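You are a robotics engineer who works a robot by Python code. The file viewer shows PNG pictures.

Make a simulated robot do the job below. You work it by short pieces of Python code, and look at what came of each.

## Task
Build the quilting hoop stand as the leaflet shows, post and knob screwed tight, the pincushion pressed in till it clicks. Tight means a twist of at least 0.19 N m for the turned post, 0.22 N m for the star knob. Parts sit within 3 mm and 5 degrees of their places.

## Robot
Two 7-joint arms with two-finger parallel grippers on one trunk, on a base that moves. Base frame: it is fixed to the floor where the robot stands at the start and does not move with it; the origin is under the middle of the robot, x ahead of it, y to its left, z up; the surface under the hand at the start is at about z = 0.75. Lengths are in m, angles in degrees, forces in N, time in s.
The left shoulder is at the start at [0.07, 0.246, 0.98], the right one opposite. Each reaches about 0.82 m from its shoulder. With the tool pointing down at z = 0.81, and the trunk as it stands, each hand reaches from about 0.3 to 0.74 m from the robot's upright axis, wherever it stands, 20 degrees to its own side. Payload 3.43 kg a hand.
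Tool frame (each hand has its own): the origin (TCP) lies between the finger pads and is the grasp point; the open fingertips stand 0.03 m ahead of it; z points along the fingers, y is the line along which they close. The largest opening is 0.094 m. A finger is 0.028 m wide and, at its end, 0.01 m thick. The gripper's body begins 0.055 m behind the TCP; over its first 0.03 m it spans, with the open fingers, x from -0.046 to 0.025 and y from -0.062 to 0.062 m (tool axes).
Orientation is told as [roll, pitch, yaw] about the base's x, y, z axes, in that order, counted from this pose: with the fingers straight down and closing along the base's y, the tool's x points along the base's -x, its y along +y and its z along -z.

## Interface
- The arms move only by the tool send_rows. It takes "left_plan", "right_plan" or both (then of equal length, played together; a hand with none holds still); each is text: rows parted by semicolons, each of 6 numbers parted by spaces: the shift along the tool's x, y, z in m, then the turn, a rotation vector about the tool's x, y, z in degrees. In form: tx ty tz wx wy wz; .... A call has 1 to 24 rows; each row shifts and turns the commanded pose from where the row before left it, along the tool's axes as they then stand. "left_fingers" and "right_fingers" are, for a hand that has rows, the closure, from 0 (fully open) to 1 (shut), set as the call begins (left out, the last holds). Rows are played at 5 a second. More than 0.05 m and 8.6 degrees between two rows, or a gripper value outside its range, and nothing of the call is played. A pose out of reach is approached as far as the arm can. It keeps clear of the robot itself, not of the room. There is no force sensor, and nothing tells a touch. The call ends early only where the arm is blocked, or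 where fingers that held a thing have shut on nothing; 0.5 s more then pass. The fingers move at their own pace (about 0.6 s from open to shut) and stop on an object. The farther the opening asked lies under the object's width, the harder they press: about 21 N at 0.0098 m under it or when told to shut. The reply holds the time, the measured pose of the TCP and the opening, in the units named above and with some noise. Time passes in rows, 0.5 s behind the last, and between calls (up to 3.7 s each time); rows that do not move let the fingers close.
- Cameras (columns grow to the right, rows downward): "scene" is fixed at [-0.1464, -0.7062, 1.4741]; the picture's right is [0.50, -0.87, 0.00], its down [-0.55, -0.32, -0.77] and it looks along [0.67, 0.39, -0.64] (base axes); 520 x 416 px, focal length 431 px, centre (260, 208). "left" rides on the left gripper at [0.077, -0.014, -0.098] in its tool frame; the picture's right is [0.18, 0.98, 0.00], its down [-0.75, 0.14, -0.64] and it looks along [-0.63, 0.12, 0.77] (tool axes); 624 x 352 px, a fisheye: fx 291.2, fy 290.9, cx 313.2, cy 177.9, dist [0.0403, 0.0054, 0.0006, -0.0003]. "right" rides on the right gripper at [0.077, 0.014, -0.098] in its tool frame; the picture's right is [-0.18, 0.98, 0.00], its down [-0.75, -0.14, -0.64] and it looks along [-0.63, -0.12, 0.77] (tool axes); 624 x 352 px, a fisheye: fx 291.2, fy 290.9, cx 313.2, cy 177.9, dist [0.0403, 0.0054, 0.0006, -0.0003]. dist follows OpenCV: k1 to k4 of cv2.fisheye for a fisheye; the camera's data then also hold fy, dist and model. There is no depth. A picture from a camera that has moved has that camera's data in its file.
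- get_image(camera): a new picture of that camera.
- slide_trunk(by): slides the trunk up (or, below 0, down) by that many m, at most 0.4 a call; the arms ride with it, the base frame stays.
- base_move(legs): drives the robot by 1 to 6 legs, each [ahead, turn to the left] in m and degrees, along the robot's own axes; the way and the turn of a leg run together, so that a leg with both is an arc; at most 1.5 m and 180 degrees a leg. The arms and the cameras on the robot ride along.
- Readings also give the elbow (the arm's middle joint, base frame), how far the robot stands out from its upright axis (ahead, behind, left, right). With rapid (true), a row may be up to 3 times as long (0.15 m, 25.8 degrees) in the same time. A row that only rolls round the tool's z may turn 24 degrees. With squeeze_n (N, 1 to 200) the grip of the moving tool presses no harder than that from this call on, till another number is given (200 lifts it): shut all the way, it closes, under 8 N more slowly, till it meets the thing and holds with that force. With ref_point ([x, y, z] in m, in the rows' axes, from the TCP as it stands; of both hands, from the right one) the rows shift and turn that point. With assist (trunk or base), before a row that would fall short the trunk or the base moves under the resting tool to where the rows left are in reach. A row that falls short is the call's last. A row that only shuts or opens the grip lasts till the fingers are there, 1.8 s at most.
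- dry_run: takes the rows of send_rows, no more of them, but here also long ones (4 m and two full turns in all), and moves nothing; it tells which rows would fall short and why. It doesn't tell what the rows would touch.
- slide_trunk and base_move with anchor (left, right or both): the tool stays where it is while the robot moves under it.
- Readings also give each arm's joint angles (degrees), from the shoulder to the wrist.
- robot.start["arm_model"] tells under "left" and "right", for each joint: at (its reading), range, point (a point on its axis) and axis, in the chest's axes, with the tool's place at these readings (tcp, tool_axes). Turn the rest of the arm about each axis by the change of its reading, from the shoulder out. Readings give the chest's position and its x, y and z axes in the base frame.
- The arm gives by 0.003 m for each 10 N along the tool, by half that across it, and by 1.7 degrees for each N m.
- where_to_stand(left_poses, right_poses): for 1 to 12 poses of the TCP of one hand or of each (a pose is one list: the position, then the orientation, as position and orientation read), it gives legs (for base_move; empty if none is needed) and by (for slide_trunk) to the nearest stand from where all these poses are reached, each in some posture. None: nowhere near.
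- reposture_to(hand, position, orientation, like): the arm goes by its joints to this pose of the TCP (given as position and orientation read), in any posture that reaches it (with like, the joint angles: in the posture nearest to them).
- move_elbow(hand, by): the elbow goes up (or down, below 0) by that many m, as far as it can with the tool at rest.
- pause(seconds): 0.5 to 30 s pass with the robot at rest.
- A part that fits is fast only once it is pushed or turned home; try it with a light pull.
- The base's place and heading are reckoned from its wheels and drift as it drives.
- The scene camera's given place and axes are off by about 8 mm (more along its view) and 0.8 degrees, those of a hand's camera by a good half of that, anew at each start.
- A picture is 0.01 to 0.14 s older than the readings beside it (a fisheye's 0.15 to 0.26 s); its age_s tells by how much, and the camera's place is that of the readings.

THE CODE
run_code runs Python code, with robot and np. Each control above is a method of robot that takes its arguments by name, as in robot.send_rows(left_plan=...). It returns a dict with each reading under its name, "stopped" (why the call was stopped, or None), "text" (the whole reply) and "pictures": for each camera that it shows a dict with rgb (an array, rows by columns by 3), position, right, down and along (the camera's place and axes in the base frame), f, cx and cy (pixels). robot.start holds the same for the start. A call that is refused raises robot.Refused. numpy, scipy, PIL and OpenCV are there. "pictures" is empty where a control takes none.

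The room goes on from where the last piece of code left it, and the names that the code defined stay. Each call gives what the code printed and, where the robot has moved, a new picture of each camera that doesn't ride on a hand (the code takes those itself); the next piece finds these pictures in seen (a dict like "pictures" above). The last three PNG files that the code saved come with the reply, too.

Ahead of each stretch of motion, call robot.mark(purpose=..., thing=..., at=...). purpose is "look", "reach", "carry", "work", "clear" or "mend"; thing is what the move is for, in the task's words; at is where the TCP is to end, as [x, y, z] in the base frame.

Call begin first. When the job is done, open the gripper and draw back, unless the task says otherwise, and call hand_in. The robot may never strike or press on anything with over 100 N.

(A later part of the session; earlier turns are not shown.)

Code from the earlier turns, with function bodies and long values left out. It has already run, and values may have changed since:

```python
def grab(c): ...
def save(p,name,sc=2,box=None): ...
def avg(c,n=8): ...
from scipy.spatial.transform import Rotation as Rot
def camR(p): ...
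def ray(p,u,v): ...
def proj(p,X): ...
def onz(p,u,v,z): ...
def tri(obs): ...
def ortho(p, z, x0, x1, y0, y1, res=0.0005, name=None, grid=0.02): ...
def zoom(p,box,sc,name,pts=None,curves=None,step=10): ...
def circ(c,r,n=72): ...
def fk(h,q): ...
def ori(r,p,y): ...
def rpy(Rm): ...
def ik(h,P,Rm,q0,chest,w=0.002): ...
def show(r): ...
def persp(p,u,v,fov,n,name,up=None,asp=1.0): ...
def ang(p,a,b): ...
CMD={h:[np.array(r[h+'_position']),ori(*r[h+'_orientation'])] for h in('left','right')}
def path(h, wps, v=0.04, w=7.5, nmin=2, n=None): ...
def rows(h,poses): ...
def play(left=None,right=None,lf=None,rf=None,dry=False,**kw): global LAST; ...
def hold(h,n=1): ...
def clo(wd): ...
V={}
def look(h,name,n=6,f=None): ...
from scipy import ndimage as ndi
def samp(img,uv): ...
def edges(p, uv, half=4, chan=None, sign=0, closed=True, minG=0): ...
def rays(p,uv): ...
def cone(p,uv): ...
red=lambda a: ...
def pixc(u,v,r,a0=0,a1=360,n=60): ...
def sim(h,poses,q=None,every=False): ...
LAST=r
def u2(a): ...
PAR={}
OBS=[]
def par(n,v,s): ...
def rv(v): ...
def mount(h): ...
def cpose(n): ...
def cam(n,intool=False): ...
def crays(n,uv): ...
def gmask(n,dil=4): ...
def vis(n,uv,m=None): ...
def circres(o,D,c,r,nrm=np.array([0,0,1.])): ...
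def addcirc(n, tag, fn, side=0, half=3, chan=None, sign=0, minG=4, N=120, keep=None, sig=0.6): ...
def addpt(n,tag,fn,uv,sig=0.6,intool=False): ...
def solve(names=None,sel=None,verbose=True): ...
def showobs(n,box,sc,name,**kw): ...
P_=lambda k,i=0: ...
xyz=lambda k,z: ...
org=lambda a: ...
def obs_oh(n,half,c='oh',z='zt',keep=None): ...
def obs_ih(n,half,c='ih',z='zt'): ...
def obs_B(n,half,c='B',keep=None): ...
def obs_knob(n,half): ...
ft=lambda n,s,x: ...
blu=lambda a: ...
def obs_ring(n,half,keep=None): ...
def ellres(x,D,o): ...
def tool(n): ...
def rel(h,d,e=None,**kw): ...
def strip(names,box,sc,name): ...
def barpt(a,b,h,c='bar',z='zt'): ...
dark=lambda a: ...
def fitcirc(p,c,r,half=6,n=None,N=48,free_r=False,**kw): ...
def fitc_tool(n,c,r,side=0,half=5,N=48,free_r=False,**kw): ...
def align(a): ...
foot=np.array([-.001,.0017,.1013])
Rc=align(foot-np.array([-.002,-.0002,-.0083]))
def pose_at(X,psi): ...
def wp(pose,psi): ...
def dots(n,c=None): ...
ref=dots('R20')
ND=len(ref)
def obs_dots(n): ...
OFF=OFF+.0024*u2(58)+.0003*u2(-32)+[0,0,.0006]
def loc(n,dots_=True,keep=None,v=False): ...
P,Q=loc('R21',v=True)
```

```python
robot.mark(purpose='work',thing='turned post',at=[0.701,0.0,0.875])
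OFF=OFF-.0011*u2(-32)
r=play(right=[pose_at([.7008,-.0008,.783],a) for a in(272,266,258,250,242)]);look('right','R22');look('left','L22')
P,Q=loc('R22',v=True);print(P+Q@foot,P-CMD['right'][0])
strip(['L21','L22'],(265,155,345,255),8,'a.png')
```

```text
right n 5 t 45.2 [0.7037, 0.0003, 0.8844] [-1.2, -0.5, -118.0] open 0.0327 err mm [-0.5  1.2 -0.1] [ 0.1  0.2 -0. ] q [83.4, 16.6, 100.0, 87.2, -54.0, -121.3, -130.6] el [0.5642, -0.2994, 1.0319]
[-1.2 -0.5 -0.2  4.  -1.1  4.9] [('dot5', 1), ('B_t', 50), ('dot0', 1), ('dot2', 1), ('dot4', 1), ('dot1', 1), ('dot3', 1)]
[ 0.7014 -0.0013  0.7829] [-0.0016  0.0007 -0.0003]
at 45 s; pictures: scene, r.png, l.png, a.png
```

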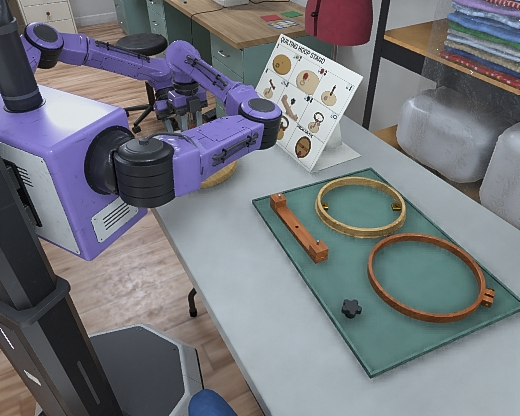

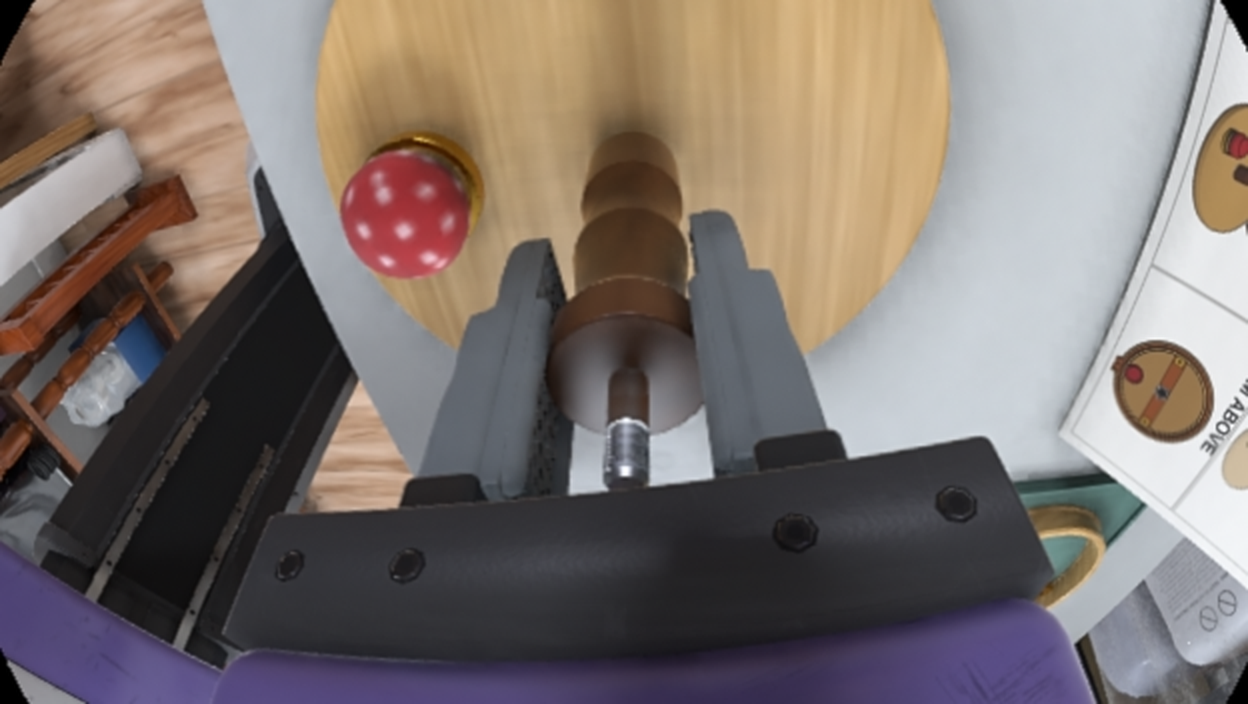

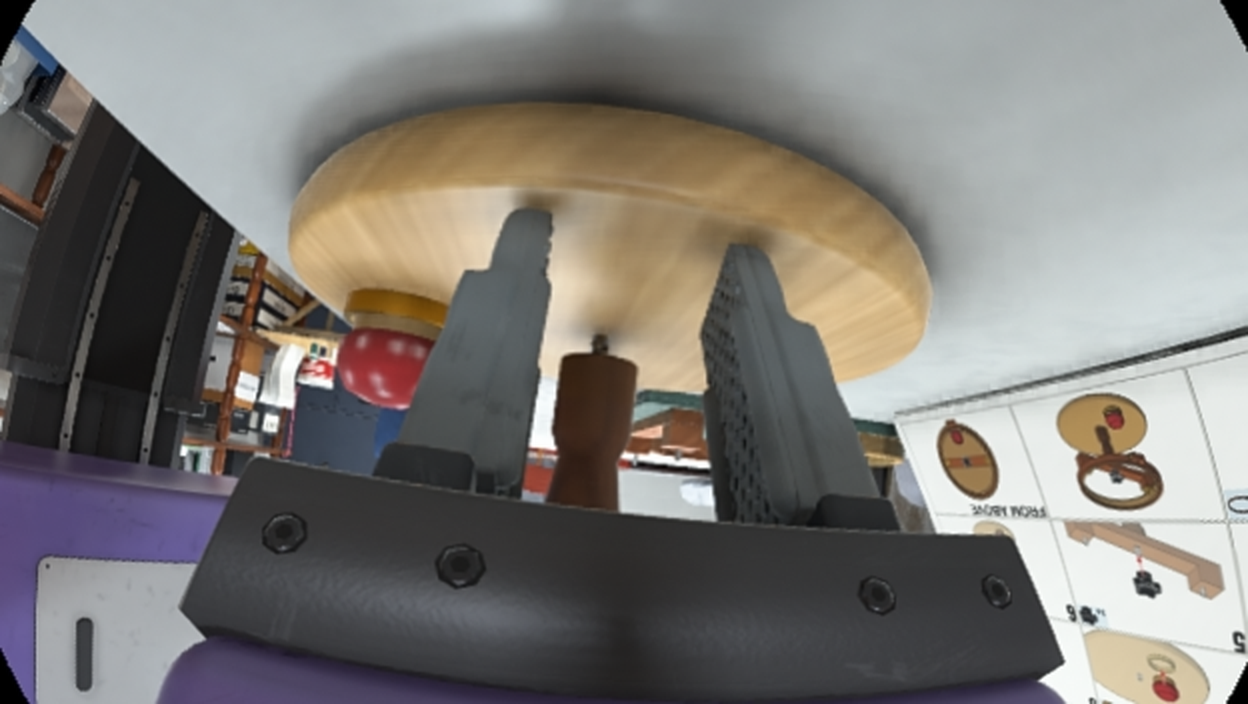

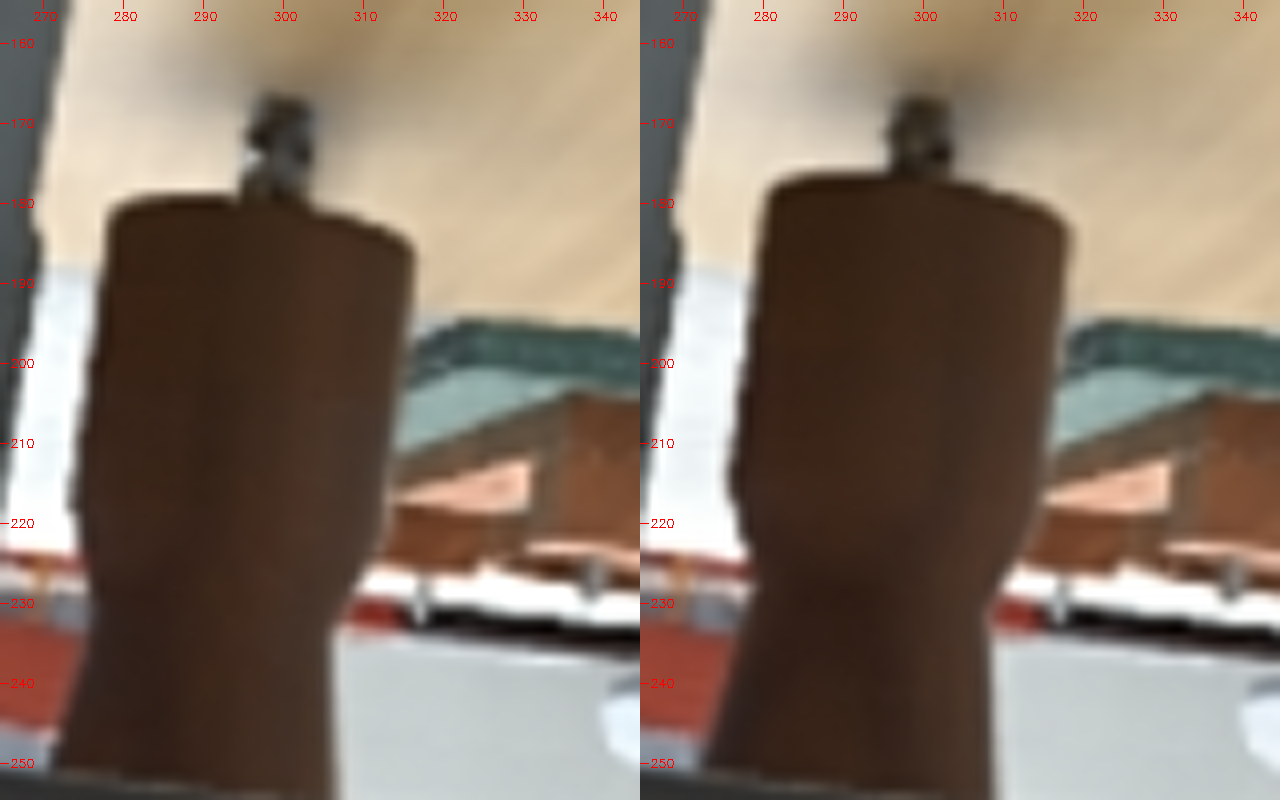

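```python
persp(cam('R22'),580,195,20,700,'b.png')
pb=fitc_tool('R22',[-.001,.0017,.1013],.016,1);foot=np.array([-.0019,.0017,.1013]);Rc=align(foot-np.array([-.002,-.0002,-.0083]))
OFF=np.array([-.002,.0012,-.0003])
r=play(right=[pose_at([.7008,-.0008,z],a) for a,z in zip(np.linspace(236,194,6),[.7815,.780,.7785,.777,.777,.777])]);look('right','R23');look('left','L23',f='/tmp/l.bmp')
P,Q=loc('R23',v=True);print(P+Q@foot,P-CMD['right'][0])
strip(['L22','L23'],(265,155,345,255),8,'a.png')
```

```text
fit [-0.0021  0.0014  0.1013] 0.016 0.09 21
right n 6 t 47.1 [0.7019, -0.0006, 0.8777] [-1.1, -0.1, -166.0] open 0.0326 err mm [-2.8  1.  -0.9] [ 0.1  0.1 -0. ] q [89.5, 18.2, 92.2, 88.5, -53.5, -111.4, -87.4] el [0.566, -0.3115, 1.0555]
[-0.   0.   0.4 -0.1  0.1 -0. ] [('B_t', 46)]
[ 0.6998 -0.0008  0.7768] [-0.0029  0.001  -0.0005]
at 47 s; pictures: scene, b.png, r.png, a.png
```

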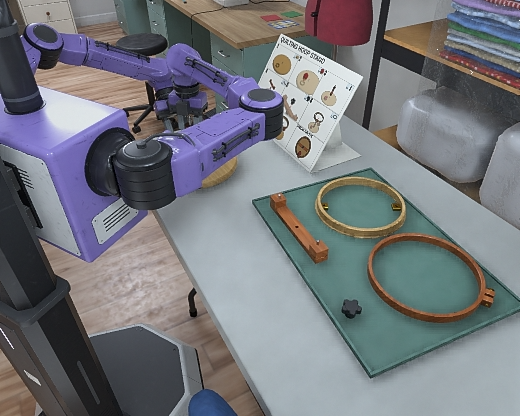

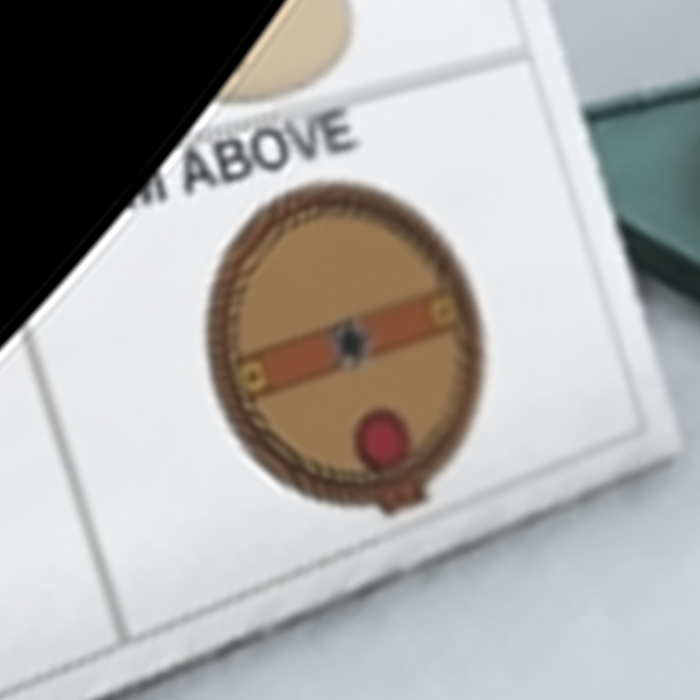

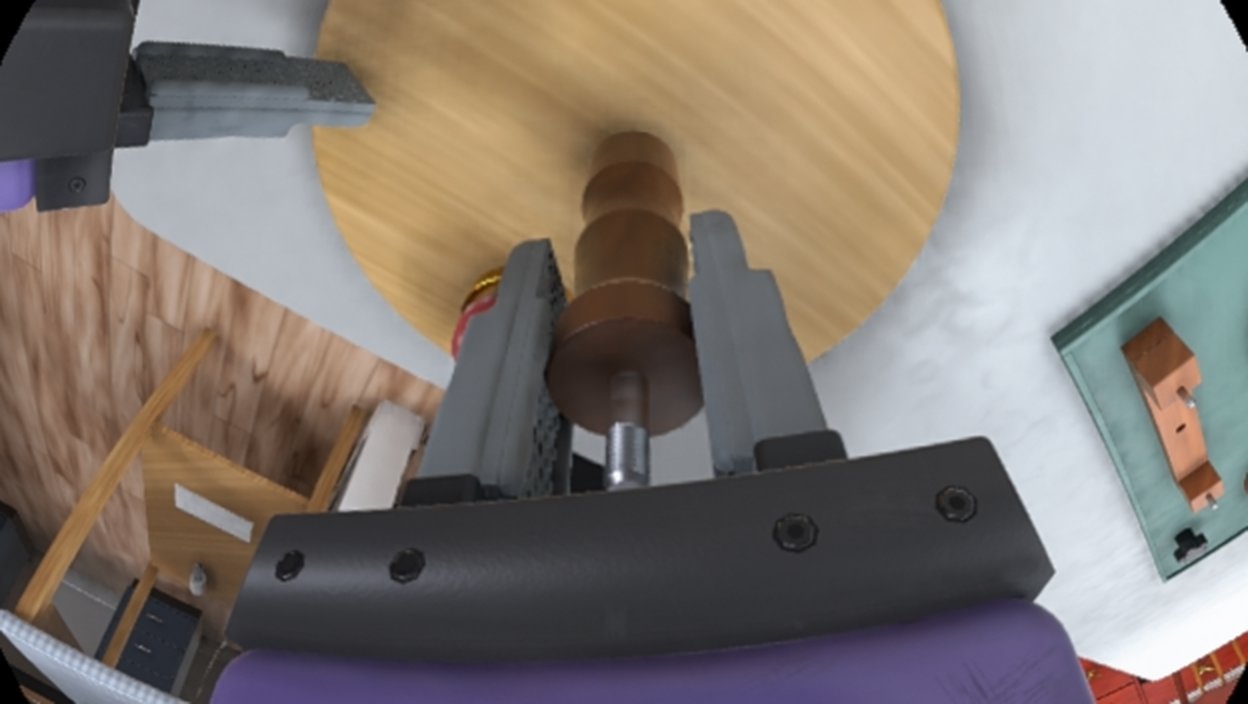

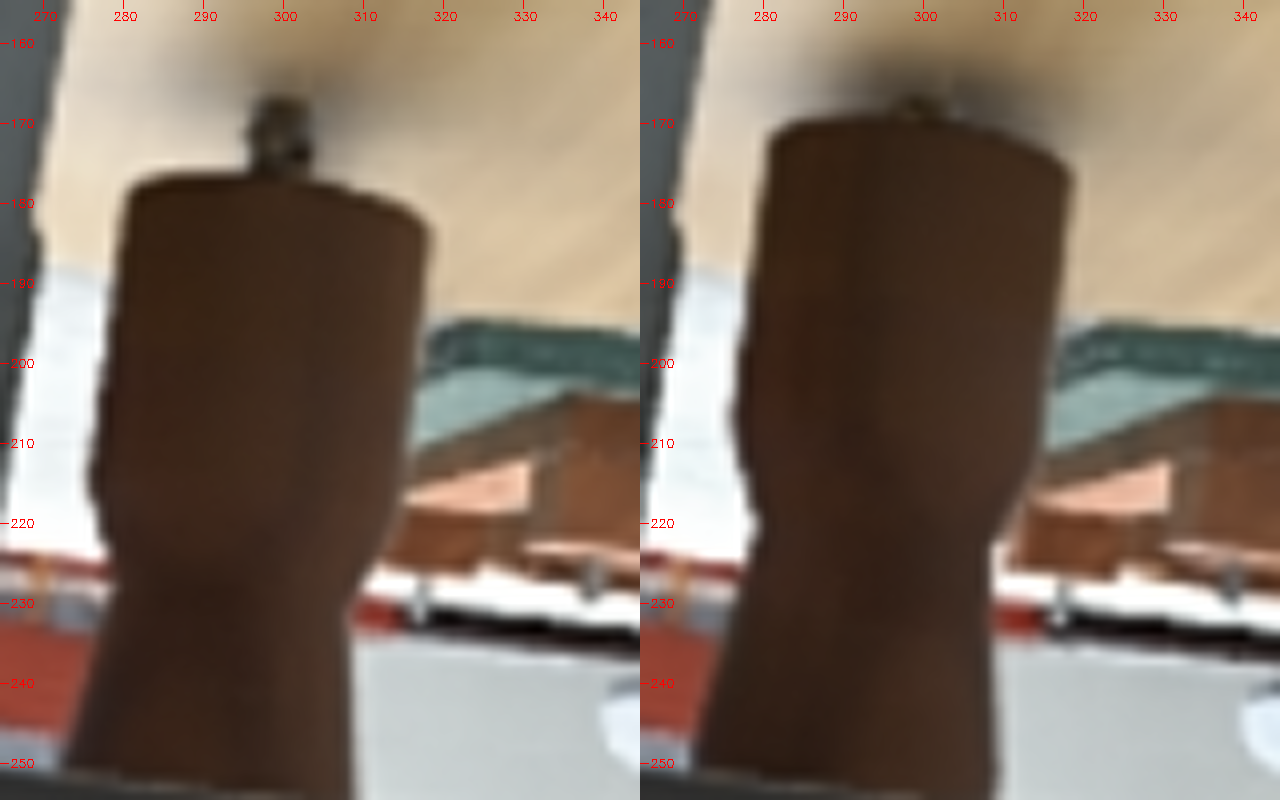

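```python
def footv(n):
    g=V[n]['rgb'].mean(2);out=[]
    for u in(286,290,310,314):
        col=ndi.gaussian_filter1d(samp(g,np.stack([np.full(300,float(u)),np.linspace(155,185,300)],1)),6,order=1);out.append(155+col.argmin()*30/299)
    return np.round(out,1)
r=play(right=[pose_at([.7008,-.0008,z],a) for a,z in zip(np.linspace(186,74,15),np.r_[.776,.775,np.linspace(.7745,.774,13)])]);look('right','R24');look('left','L24',f='/tmp/l.bmp')
P,Q=loc('R24',v=True);print(P+Q@foot,P-CMD['right'][0],footv('L23'),footv('L24'))
strip(['L23','L24'],(265,155,345,255),8,'a.png')
```

```text
right n 15 t 50.6 [0.7013, -0.003, 0.8774] [-1.0, -0.4, 73.9] open 0.0326 err mm [-0.9  0.9  1.8] [ 0.3 -0.1 -0.1] q [106.3, 16.3, 72.2, 90.0, -47.5, -91.8, 23.1] el [0.5581, -0.3003, 1.1318]
[-1.   0.7  0.4 -0.1 -1.4  1.4] [('B_t', 50), ('dot5', 1), ('dot4', 1), ('dot3', 1), ('dot1', 1)]
[0.7013 0.0001 0.7765] [-0.0019  0.0016  0.0022] [169.4 168.9 171.  173.1] [168.4 168.2 170.6 172. ]
at 51 s; pictures: scene, r.png, a.png
```

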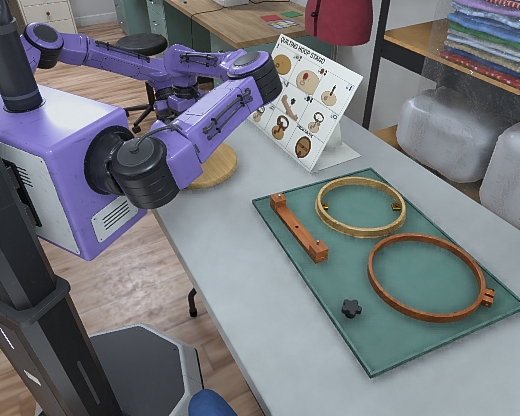

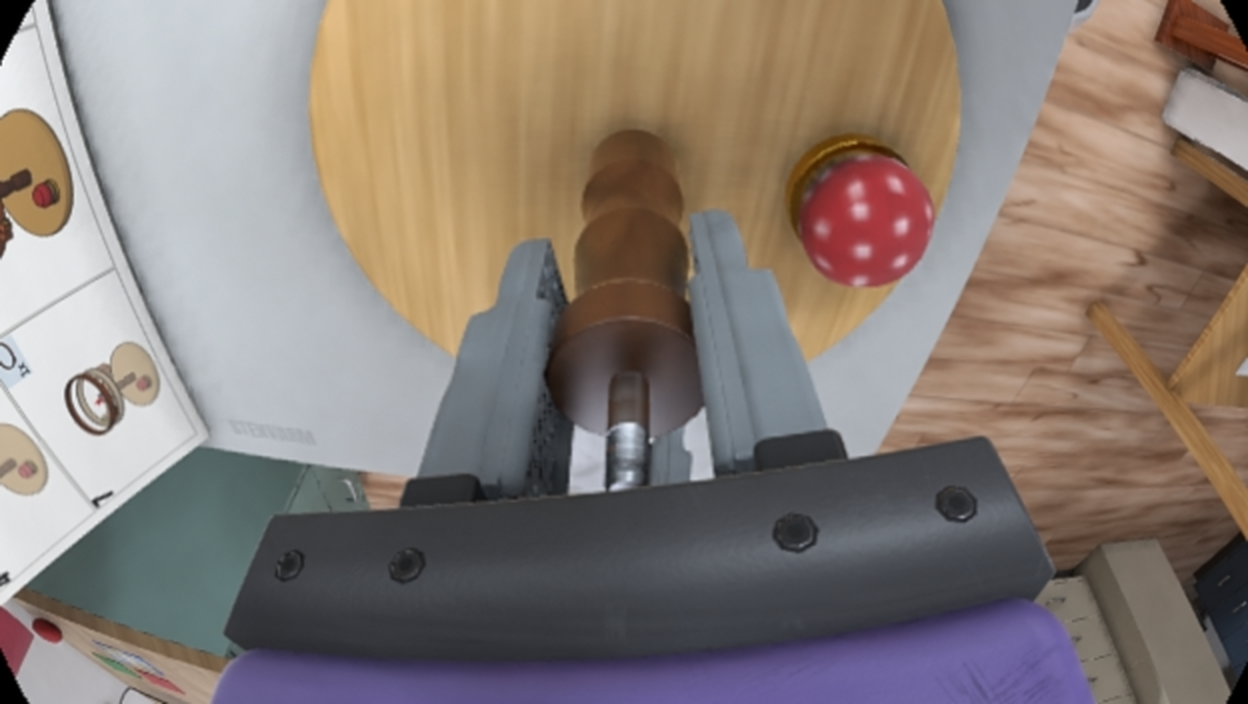

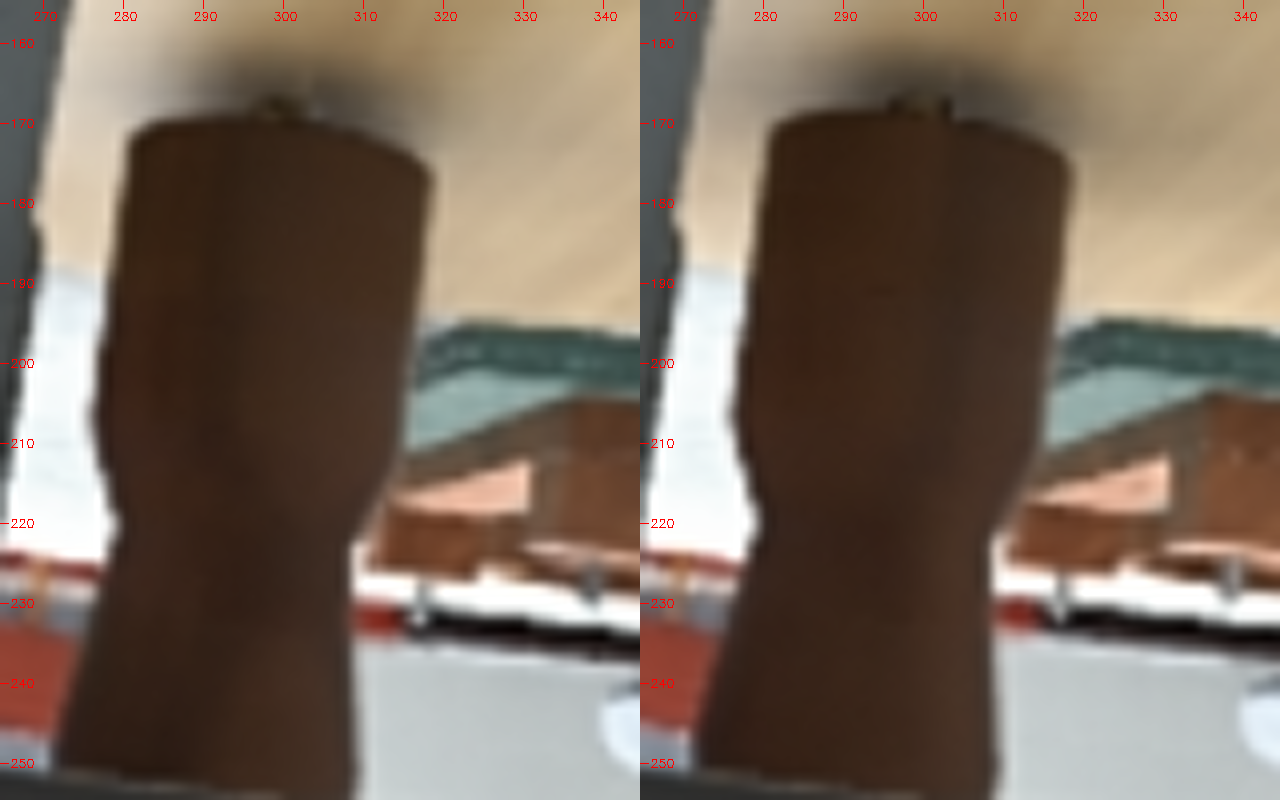

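```python
pr=[pose_at([.7008,-.0008,z],a) for a,z in zip(np.linspace(66,-70,18),np.linspace(.774,.7735,18))];sim('right',pr)
r=play(right=pr);look('right','R25');look('left','L25',f='/tmp/l.bmp')
P,Q=loc('R25',v=True);print(P+Q@foot,P-CMD['right'][0],footv('L24'),footv('L25'))
strip(['L24','L25'],(265,155,345,255),8,'a.png')
```

```text
end [128.   1.  45.  88. -22. -69. 144.] 0.0 [ 0.5213 -0.2316  1.2224]
right n 18 t 54.8 [0.701, 0.0008, 0.8773] [-1.0, 0.0, -70.2] open 0.0326 err mm [-1.2  0.9  2.2] [ 0.   0.  -0.2] q [128.2, 1.5, 45.0, 87.9, -21.9, -69.8, 144.8] el [0.5205, -0.2317, 1.2242]
[-0.8 -1.4 -0.   3.3 -0.7  5.3] [('B_t', 48), ('dot0', 1), ('dot1', 1), ('dot2', 1), ('dot3', 1), ('dot5', 1)]
[ 0.7009 -0.002   0.7759] [-0.0019 -0.0005  0.0021] [168.4 168.2 170.6 172. ] [168.2 167.7 169.6 171.1]
at 55 s; pictures: scene, r.png, a.png
```

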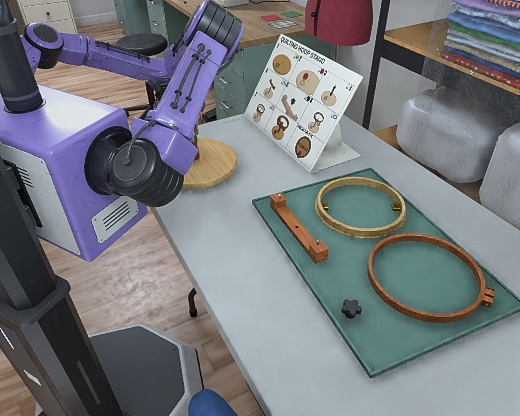

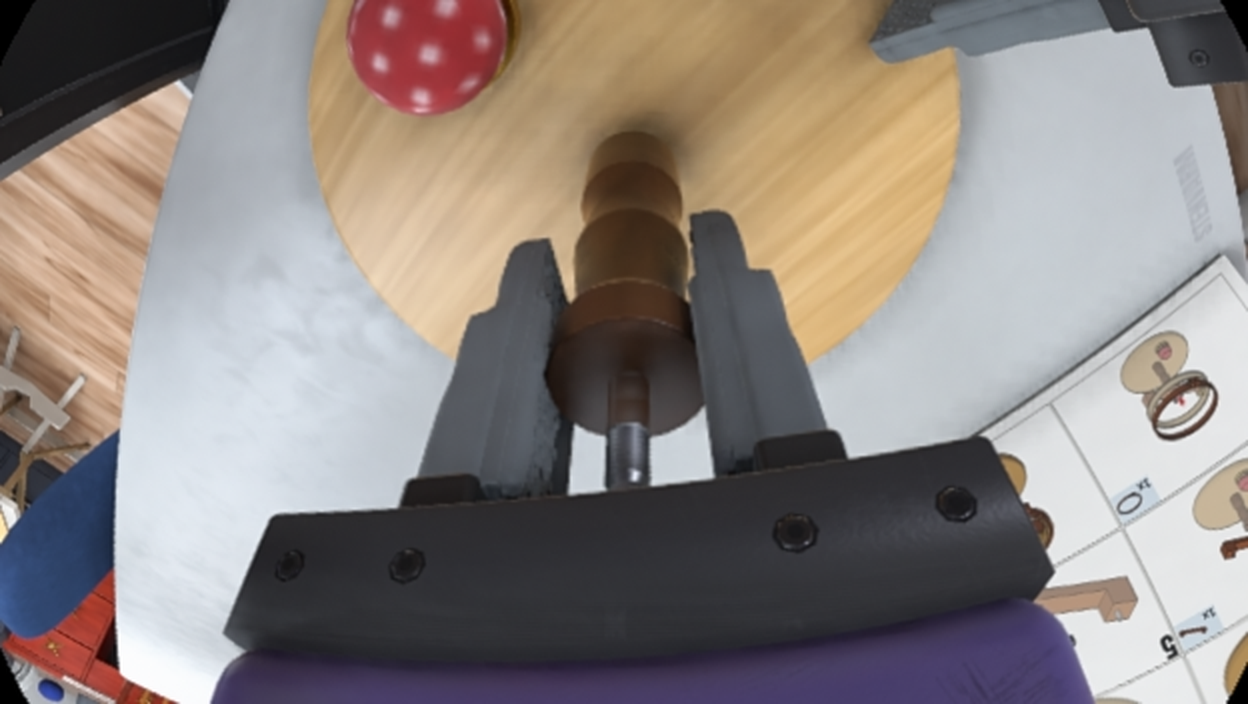

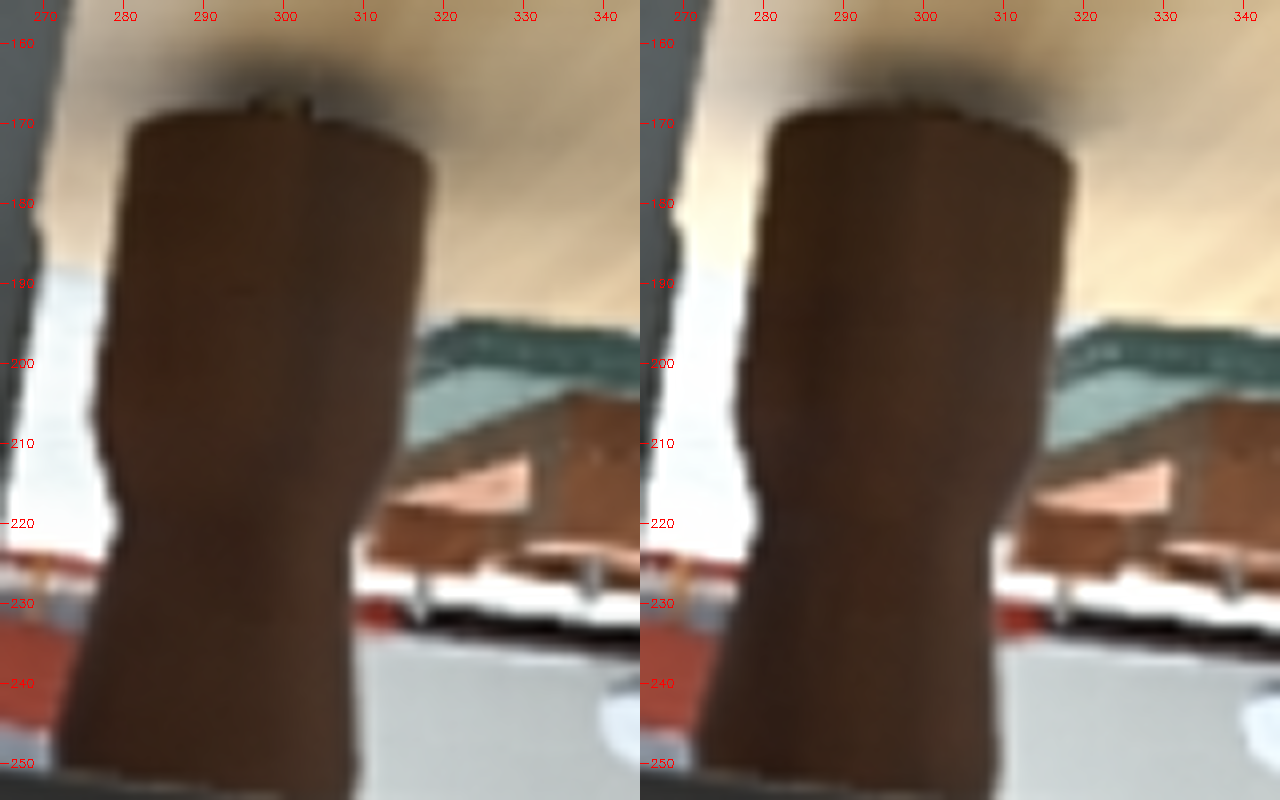

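```python
AX=np.array([.7028,-.0017])
def roll(a0,a1,z0,z1,step=23.5,ax=None):
    ax=AX if ax is None else ax;n=int(np.ceil(abs(a1-a0)/step+1));sp=np.ones(n);sp[0]=sp[-1]=.5;u=np.cumsum(sp)/sp.sum()
    return [(np.r_[ax,z0+(z1-z0)*s],ori(0,0,a0+(a1-a0)*s)) for s in u]
pr=hold('right',2)+[(np.r_[AX,.8773],ori(0,0,-70))]+roll(-70,272,.8773,.8773);sim('right',pr)
r=play(right=pr,rf=clo(.05));look('right','R26');look('left','L26',f='/tmp/l.bmp')
P,Q=loc('R26',v=True);print(P,P-CMD['right'][0],footv('L26'));fitc_tool('R26',[0,0,-.0083],.0168);fitc_tool('R26',[0,0,.1013],.016,1)
```

```text
end [  78.   16.  105.   89.  -57. -126. -158.] 0.0 [ 0.5617 -0.3006  1.0079]
right n 19 t 59.5 [0.7024, -0.0001, 0.8771] [-0.1, -0.1, -87.9] open 0.0493 err mm [-0.4  1.6 -0.2] [-0.1  0.1  0.1] q [77.9, 16.1, 105.1, 88.5, -57.3, -126.4, -157.6] el [0.5606, -0.2982, 1.0045]
[-1.  -0.   0.2  2.9  2.5  0.7] [('dot5', 1), ('B_t', 47), ('dot0', 1), ('dot2', 1), ('dot1', 1), ('dot3', 1), ('dot4', 1)]
[ 0.7014 -0.0001  0.8773] [-0.0014  0.0016  0.    ] [168.1 167.5 169.5 171.2]
fit [-0.0026 -0.0009 -0.0083] 0.0168 0.43 42
fit [-0.0018 -0.0004  0.1013] 0.016 0.12 21
at 60 s; pictures: scene, r.png
```

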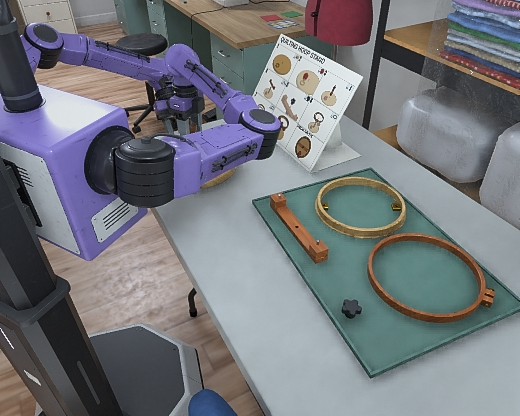

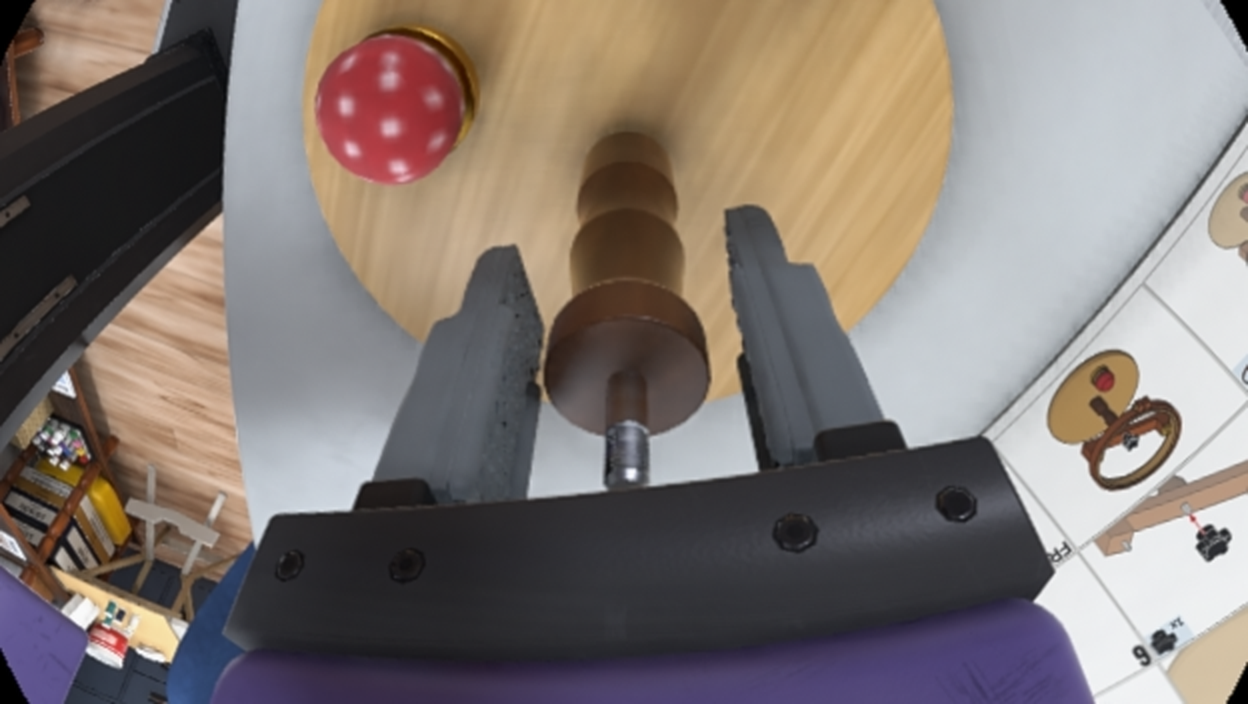

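```python
AX=np.array([.7026,-.0023])
def stroke(z,a0=272,a1=-80,sq=13,pitch=.00125,tag='',push=.0004):
    z1=z-pitch*(a0-a1)/360
    r=play(right=[(np.r_[AX,z],ori(0,0,a0))],rf=1.0,squeeze_n=sq) if np.linalg.norm(CMD['right'][0]-np.r_[AX,z])<1e-5 else play(right=[(np.r_[AX,z],ori(0,0,a0))]*3,rf=1.0,squeeze_n=sq)
    r=play(right=roll(a0,a1,z-push,z1-push));return z1
def back(z,a0=-80,a1=272,op=.05):
    return play(right=hold('right',2)+roll(a0,a1,z,z),rf=clo(op))
zz=stroke(.8773);look('right','R27');look('left','L27',f='/tmp/l.bmp');print(footv('L27'))
P,Q=loc('R27',v=True);print(P,P-CMD['right'][0]);strip(['L26','L27'],(265,155,345,255),8,'a.png')
```

```text
right n 3 t 60.9 [0.7014, -0.0009, 0.8795] [-0.1, 0.1, -87.8] open 0.0328 err mm [-1.2  1.4  2.2] [0.1 0.1 0.2] q [78.1, 16.2, 105.1, 88.7, -57.0, -126.4, -157.7] el [0.5612, -0.3001, 1.0072]
right n 16 t 64.7 [0.7021, -0.0009, 0.8758] [0.1, 0.2, -80.0] open 0.0328 err mm [-0.5  1.4  0.1] [ 0.2 -0.1 -0. ] q [129.8, 0.6, 43.1, 88.9, -20.9, -66.7, 152.6] el [0.5156, -0.2292, 1.2292]
[166.6 165.6 168.  169.5]
[-1.7 -0.8  0.9  3.8  0.4  5.9] [('B_t', 50), ('dot0', 1), ('dot1', 1), ('dot2', 1), ('dot3', 1), ('dot5', 1)]
[ 0.7004 -0.0017  0.8767] [-0.0022  0.0006  0.001 ]
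at 65 s; pictures: scene, r.png, a.png
```

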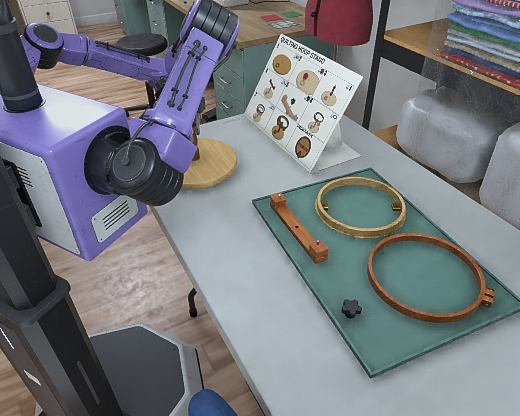

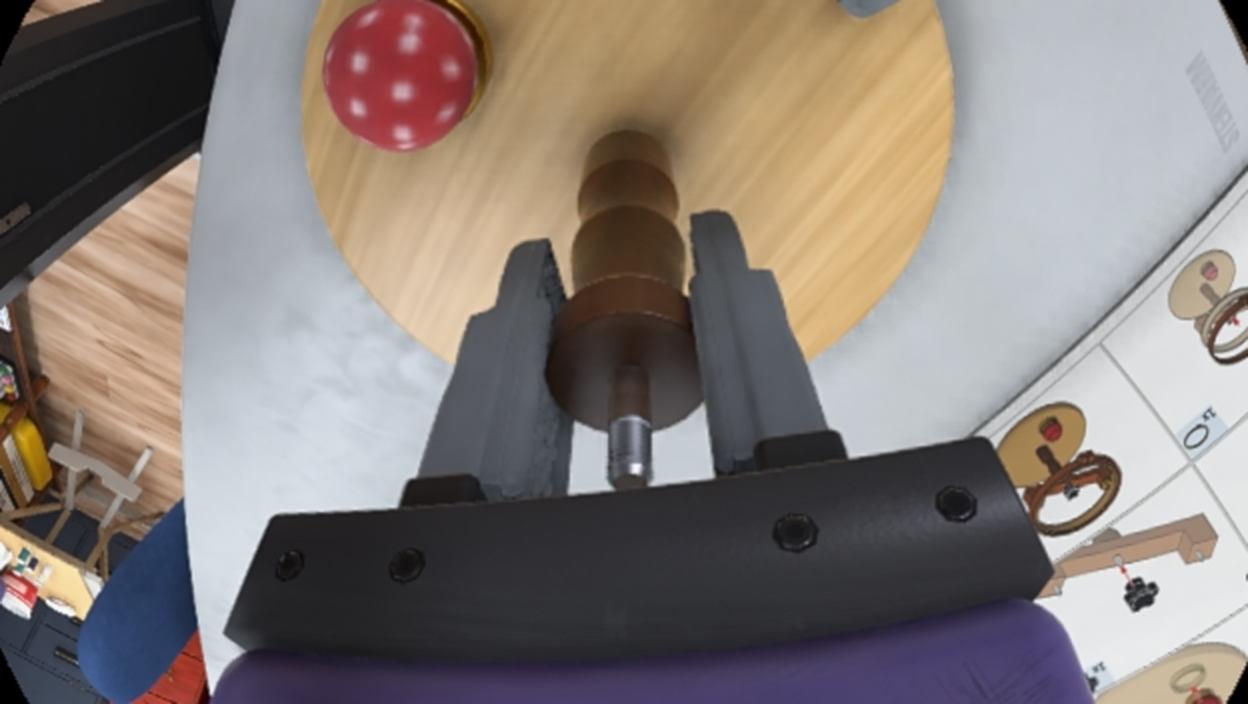

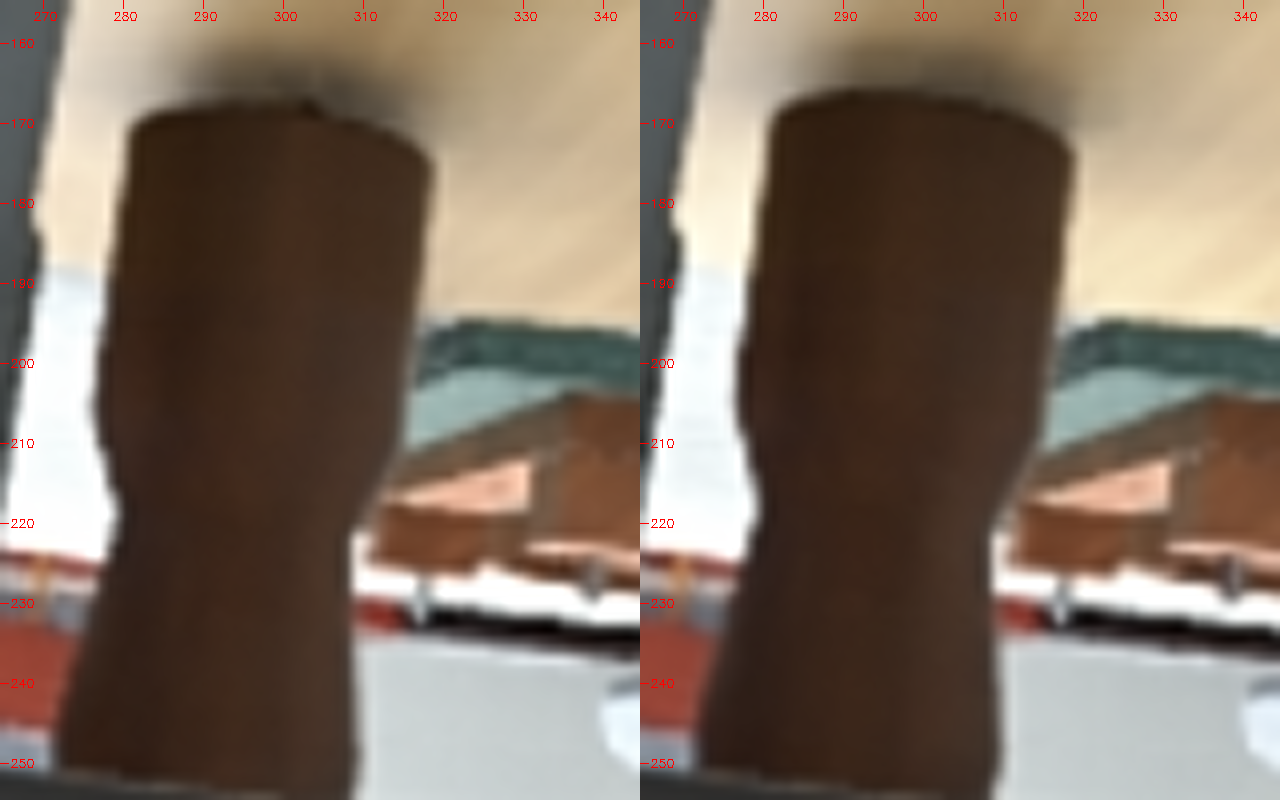

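```python
pc=cam('L14');print(proj(pc,xyz('B',P_('zb'))+.0035*u2(58)),proj(pc,xyz('B',P_('zb'))+.016*u2(88)),proj(pc,xyz('B',P_('zb'))+.016*u2(28)))
back(zz);zz=stroke(zz);look('right','R28');look('left','L28',f='/tmp/l.bmp');print(footv('L28'))
P,Q=loc('R28',v=True);strip(['L27','L28'],(265,155,345,255),8,'a.png')
```

```text
[300.9103 167.2628] [292.1891 162.465 ] [312.5208 165.5157]
right n 18 t 69.2 [0.7021, -0.0012, 0.8758] [0.1, 0.0, -88.2] open 0.0499 err mm [-0.5  1.1 -0.3] [ 0.  -0.1 -0.2] q [77.0, 16.1, 106.2, 88.9, -57.6, -127.6, -156.7] el [0.5598, -0.2981, 1.0069]
right n 1 t 70.2 [0.7021, -0.0007, 0.8763] [0.1, -0.1, -88.2] open 0.033 err mm [-0.5  1.6  0.2] [-0.1 -0.1 -0.2] q [77.1, 16.0, 106.1, 88.8, -57.5, -127.6, -156.6] el [0.5598, -0.2981, 1.0069]
right n 16 t 74.0 [0.7022, -0.0015, 0.8744] [0.0, 0.1, -80.1] open 0.033 err mm [-0.4  0.8 -0.1] [ 0.1  0.  -0.1] q [129.2, 0.9, 43.5, 88.8, -21.6, -67.1, 153.3] el [0.5182, -0.2294, 1.225]
[165.  164.3 166.7 168.1]
[-1.9 -0.4  0.8  4.3  0.7  5.6] [('B_t', 50), ('dot0', 1), ('dot1', 1), ('dot2', 1), ('dot3', 1), ('dot5', 1)]
at 74 s; pictures: scene, r.png, a.png
```

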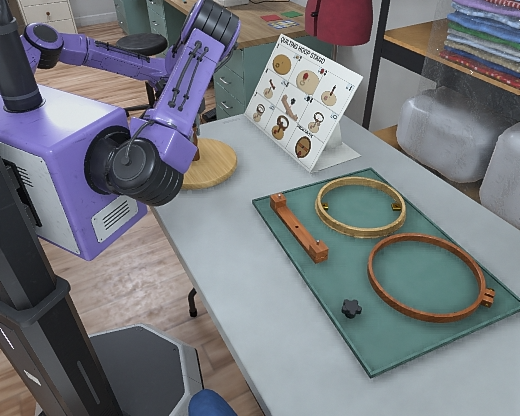

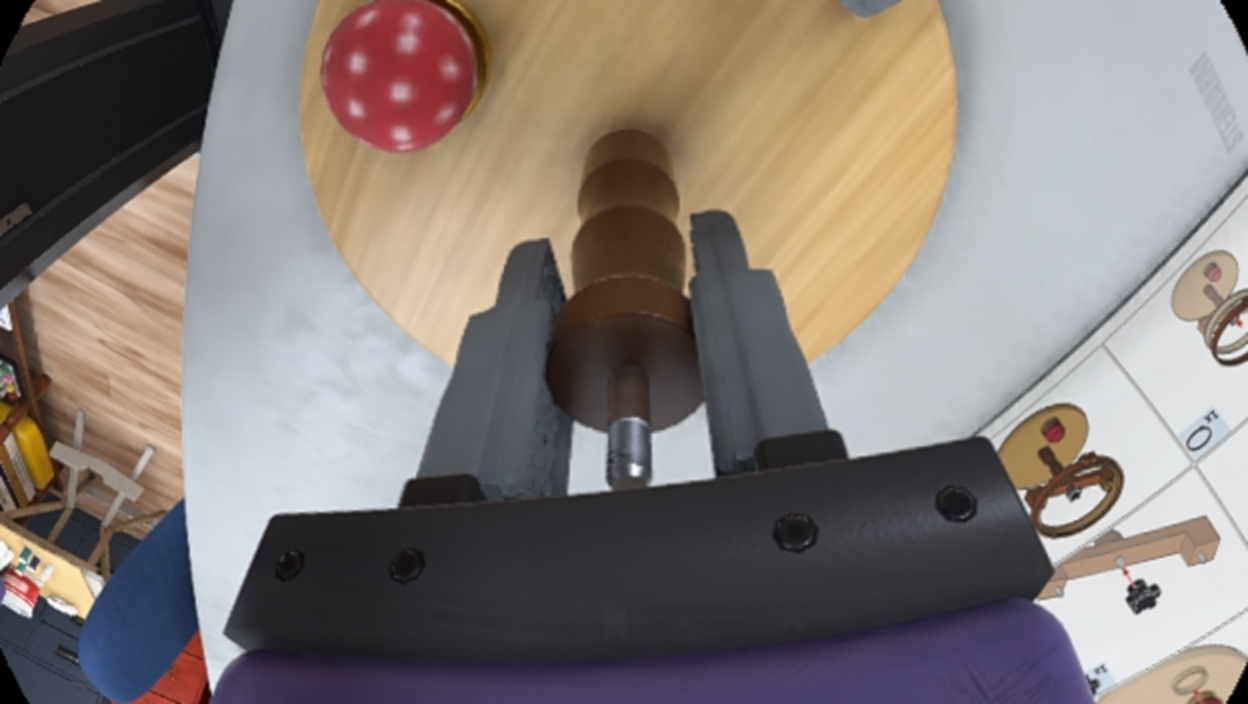

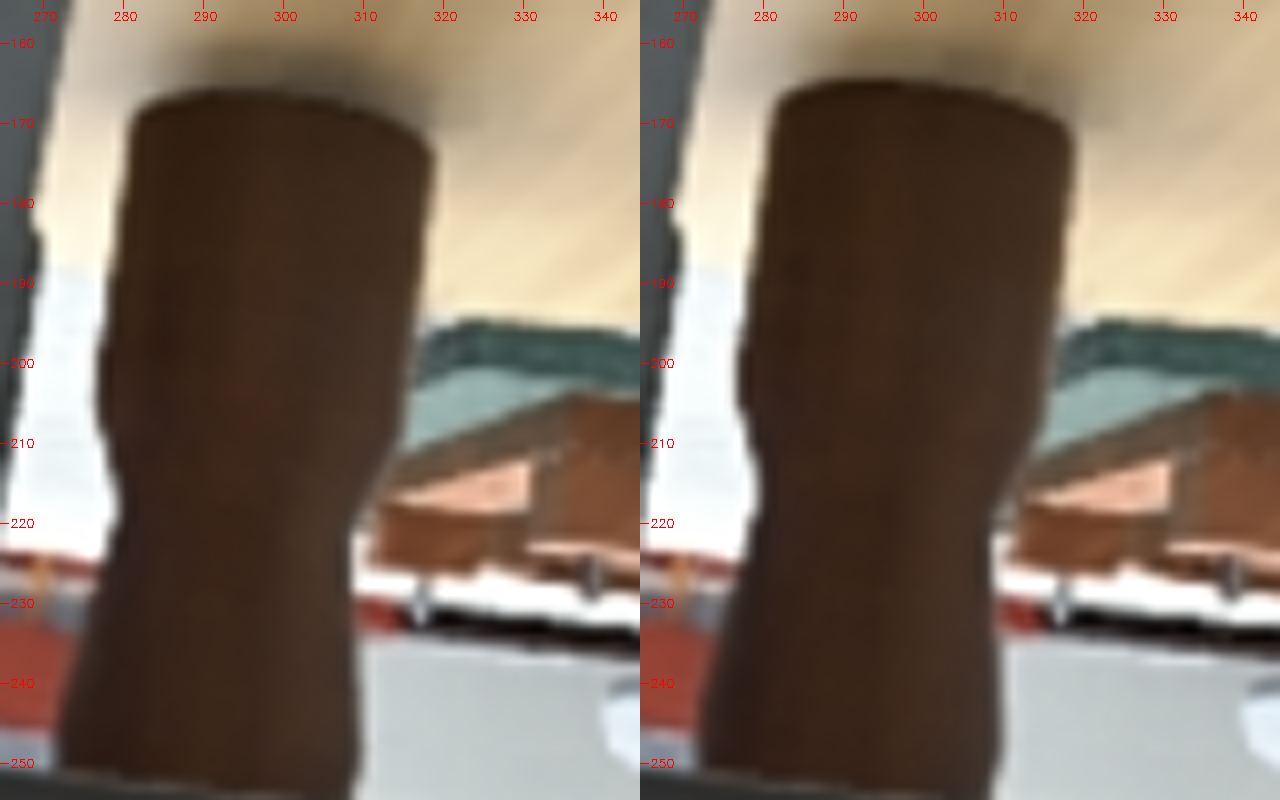

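```python
def lag(): return Rot.from_matrix(ori(*LAST['right_orientation'])@CMD['right'][1].T).as_rotvec(degrees=True)[2]
def stroke2(z,angles,sq=13,pitch=.00125,push=.0004,thr=.35,cb=None):
    global PSI
    play(right=hold('right'),rf=1.0,squeeze_n=sq)
    for a0,a1 in zip(angles[:-1],angles[1:]):
        z1=z-pitch*(a0-a1)/360;r=play(right=roll(a0,a1,z-push,z1-push));z=z1;PSI=a1
        if cb: cb()
        if lag()>thr or r['stopped']: break
    return z
def cb(): look('left','Lx',f='/tmp/l.bmp');print('   foot',footv('Lx'),'lag',round(lag(),2))
back(zz);zz=stroke2(zz,[272,60,-80],cb=cb);look('right','R29');look('left','L29',f='/tmp/l.bmp')
P,Q=loc('R29',v=True);strip(['L28','L29'],(265,155,345,255),8,'a.png')
```

```text
right n 18 t 78.5 [0.7011, -0.0003, 0.8759] [0.1, 0.0, -88.2] open 0.0501 err mm [-1.5  2.   1. ] [ 0.  -0.1 -0.2] q [77.3, 16.4, 105.6, 89.2, -57.7, -126.7, -157.1] el [0.5633, -0.3001, 1.0063]
right n 1 t 79.5 [0.702, -0.0008, 0.8759] [0.1, 0.0, -88.2] open 0.0328 err mm [-0.6  1.5  1. ] [ 0.  -0.1 -0.2] q [77.3, 16.3, 105.6, 89.1, -57.9, -126.6, -157.2] el [0.5656, -0.3043, 1.0051]
right n 11 t 82.4 [0.7008, -0.0024, 0.8754] [-0.1, -0.3, 59.7] open 0.0328 err mm [-1.8 -0.1  1.7] [ 0.2 -0.2 -0.3] q [107.5, 15.3, 70.2, 89.0, -45.6, -90.3, 35.6] el [0.559, -0.2972, 1.138]
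   foot [164.3 163.8 165.6 167. ] lag -0.3
right n 7 t 84.3 [0.7015, -0.0011, 0.874] [-0.1, 0.1, -80.1] open 0.0328 err mm [-1.1  1.2  0.8] [ 0.1  0.1 -0.1] q [128.8, 1.1, 43.8, 88.8, -22.2, -67.2, 153.7] el [0.5194, -0.2325, 1.2249]
   foot [163.7 163.  165.3 166.6] lag -0.1
[-1.3 -0.9  0.   5.6 -1.1  7.2] [('B_t', 50), ('dot0', 1), ('dot1', 1), ('dot2', 1), ('dot3', 1), ('dot5', 1)]
at 84 s; pictures: scene, r.png, a.png
```

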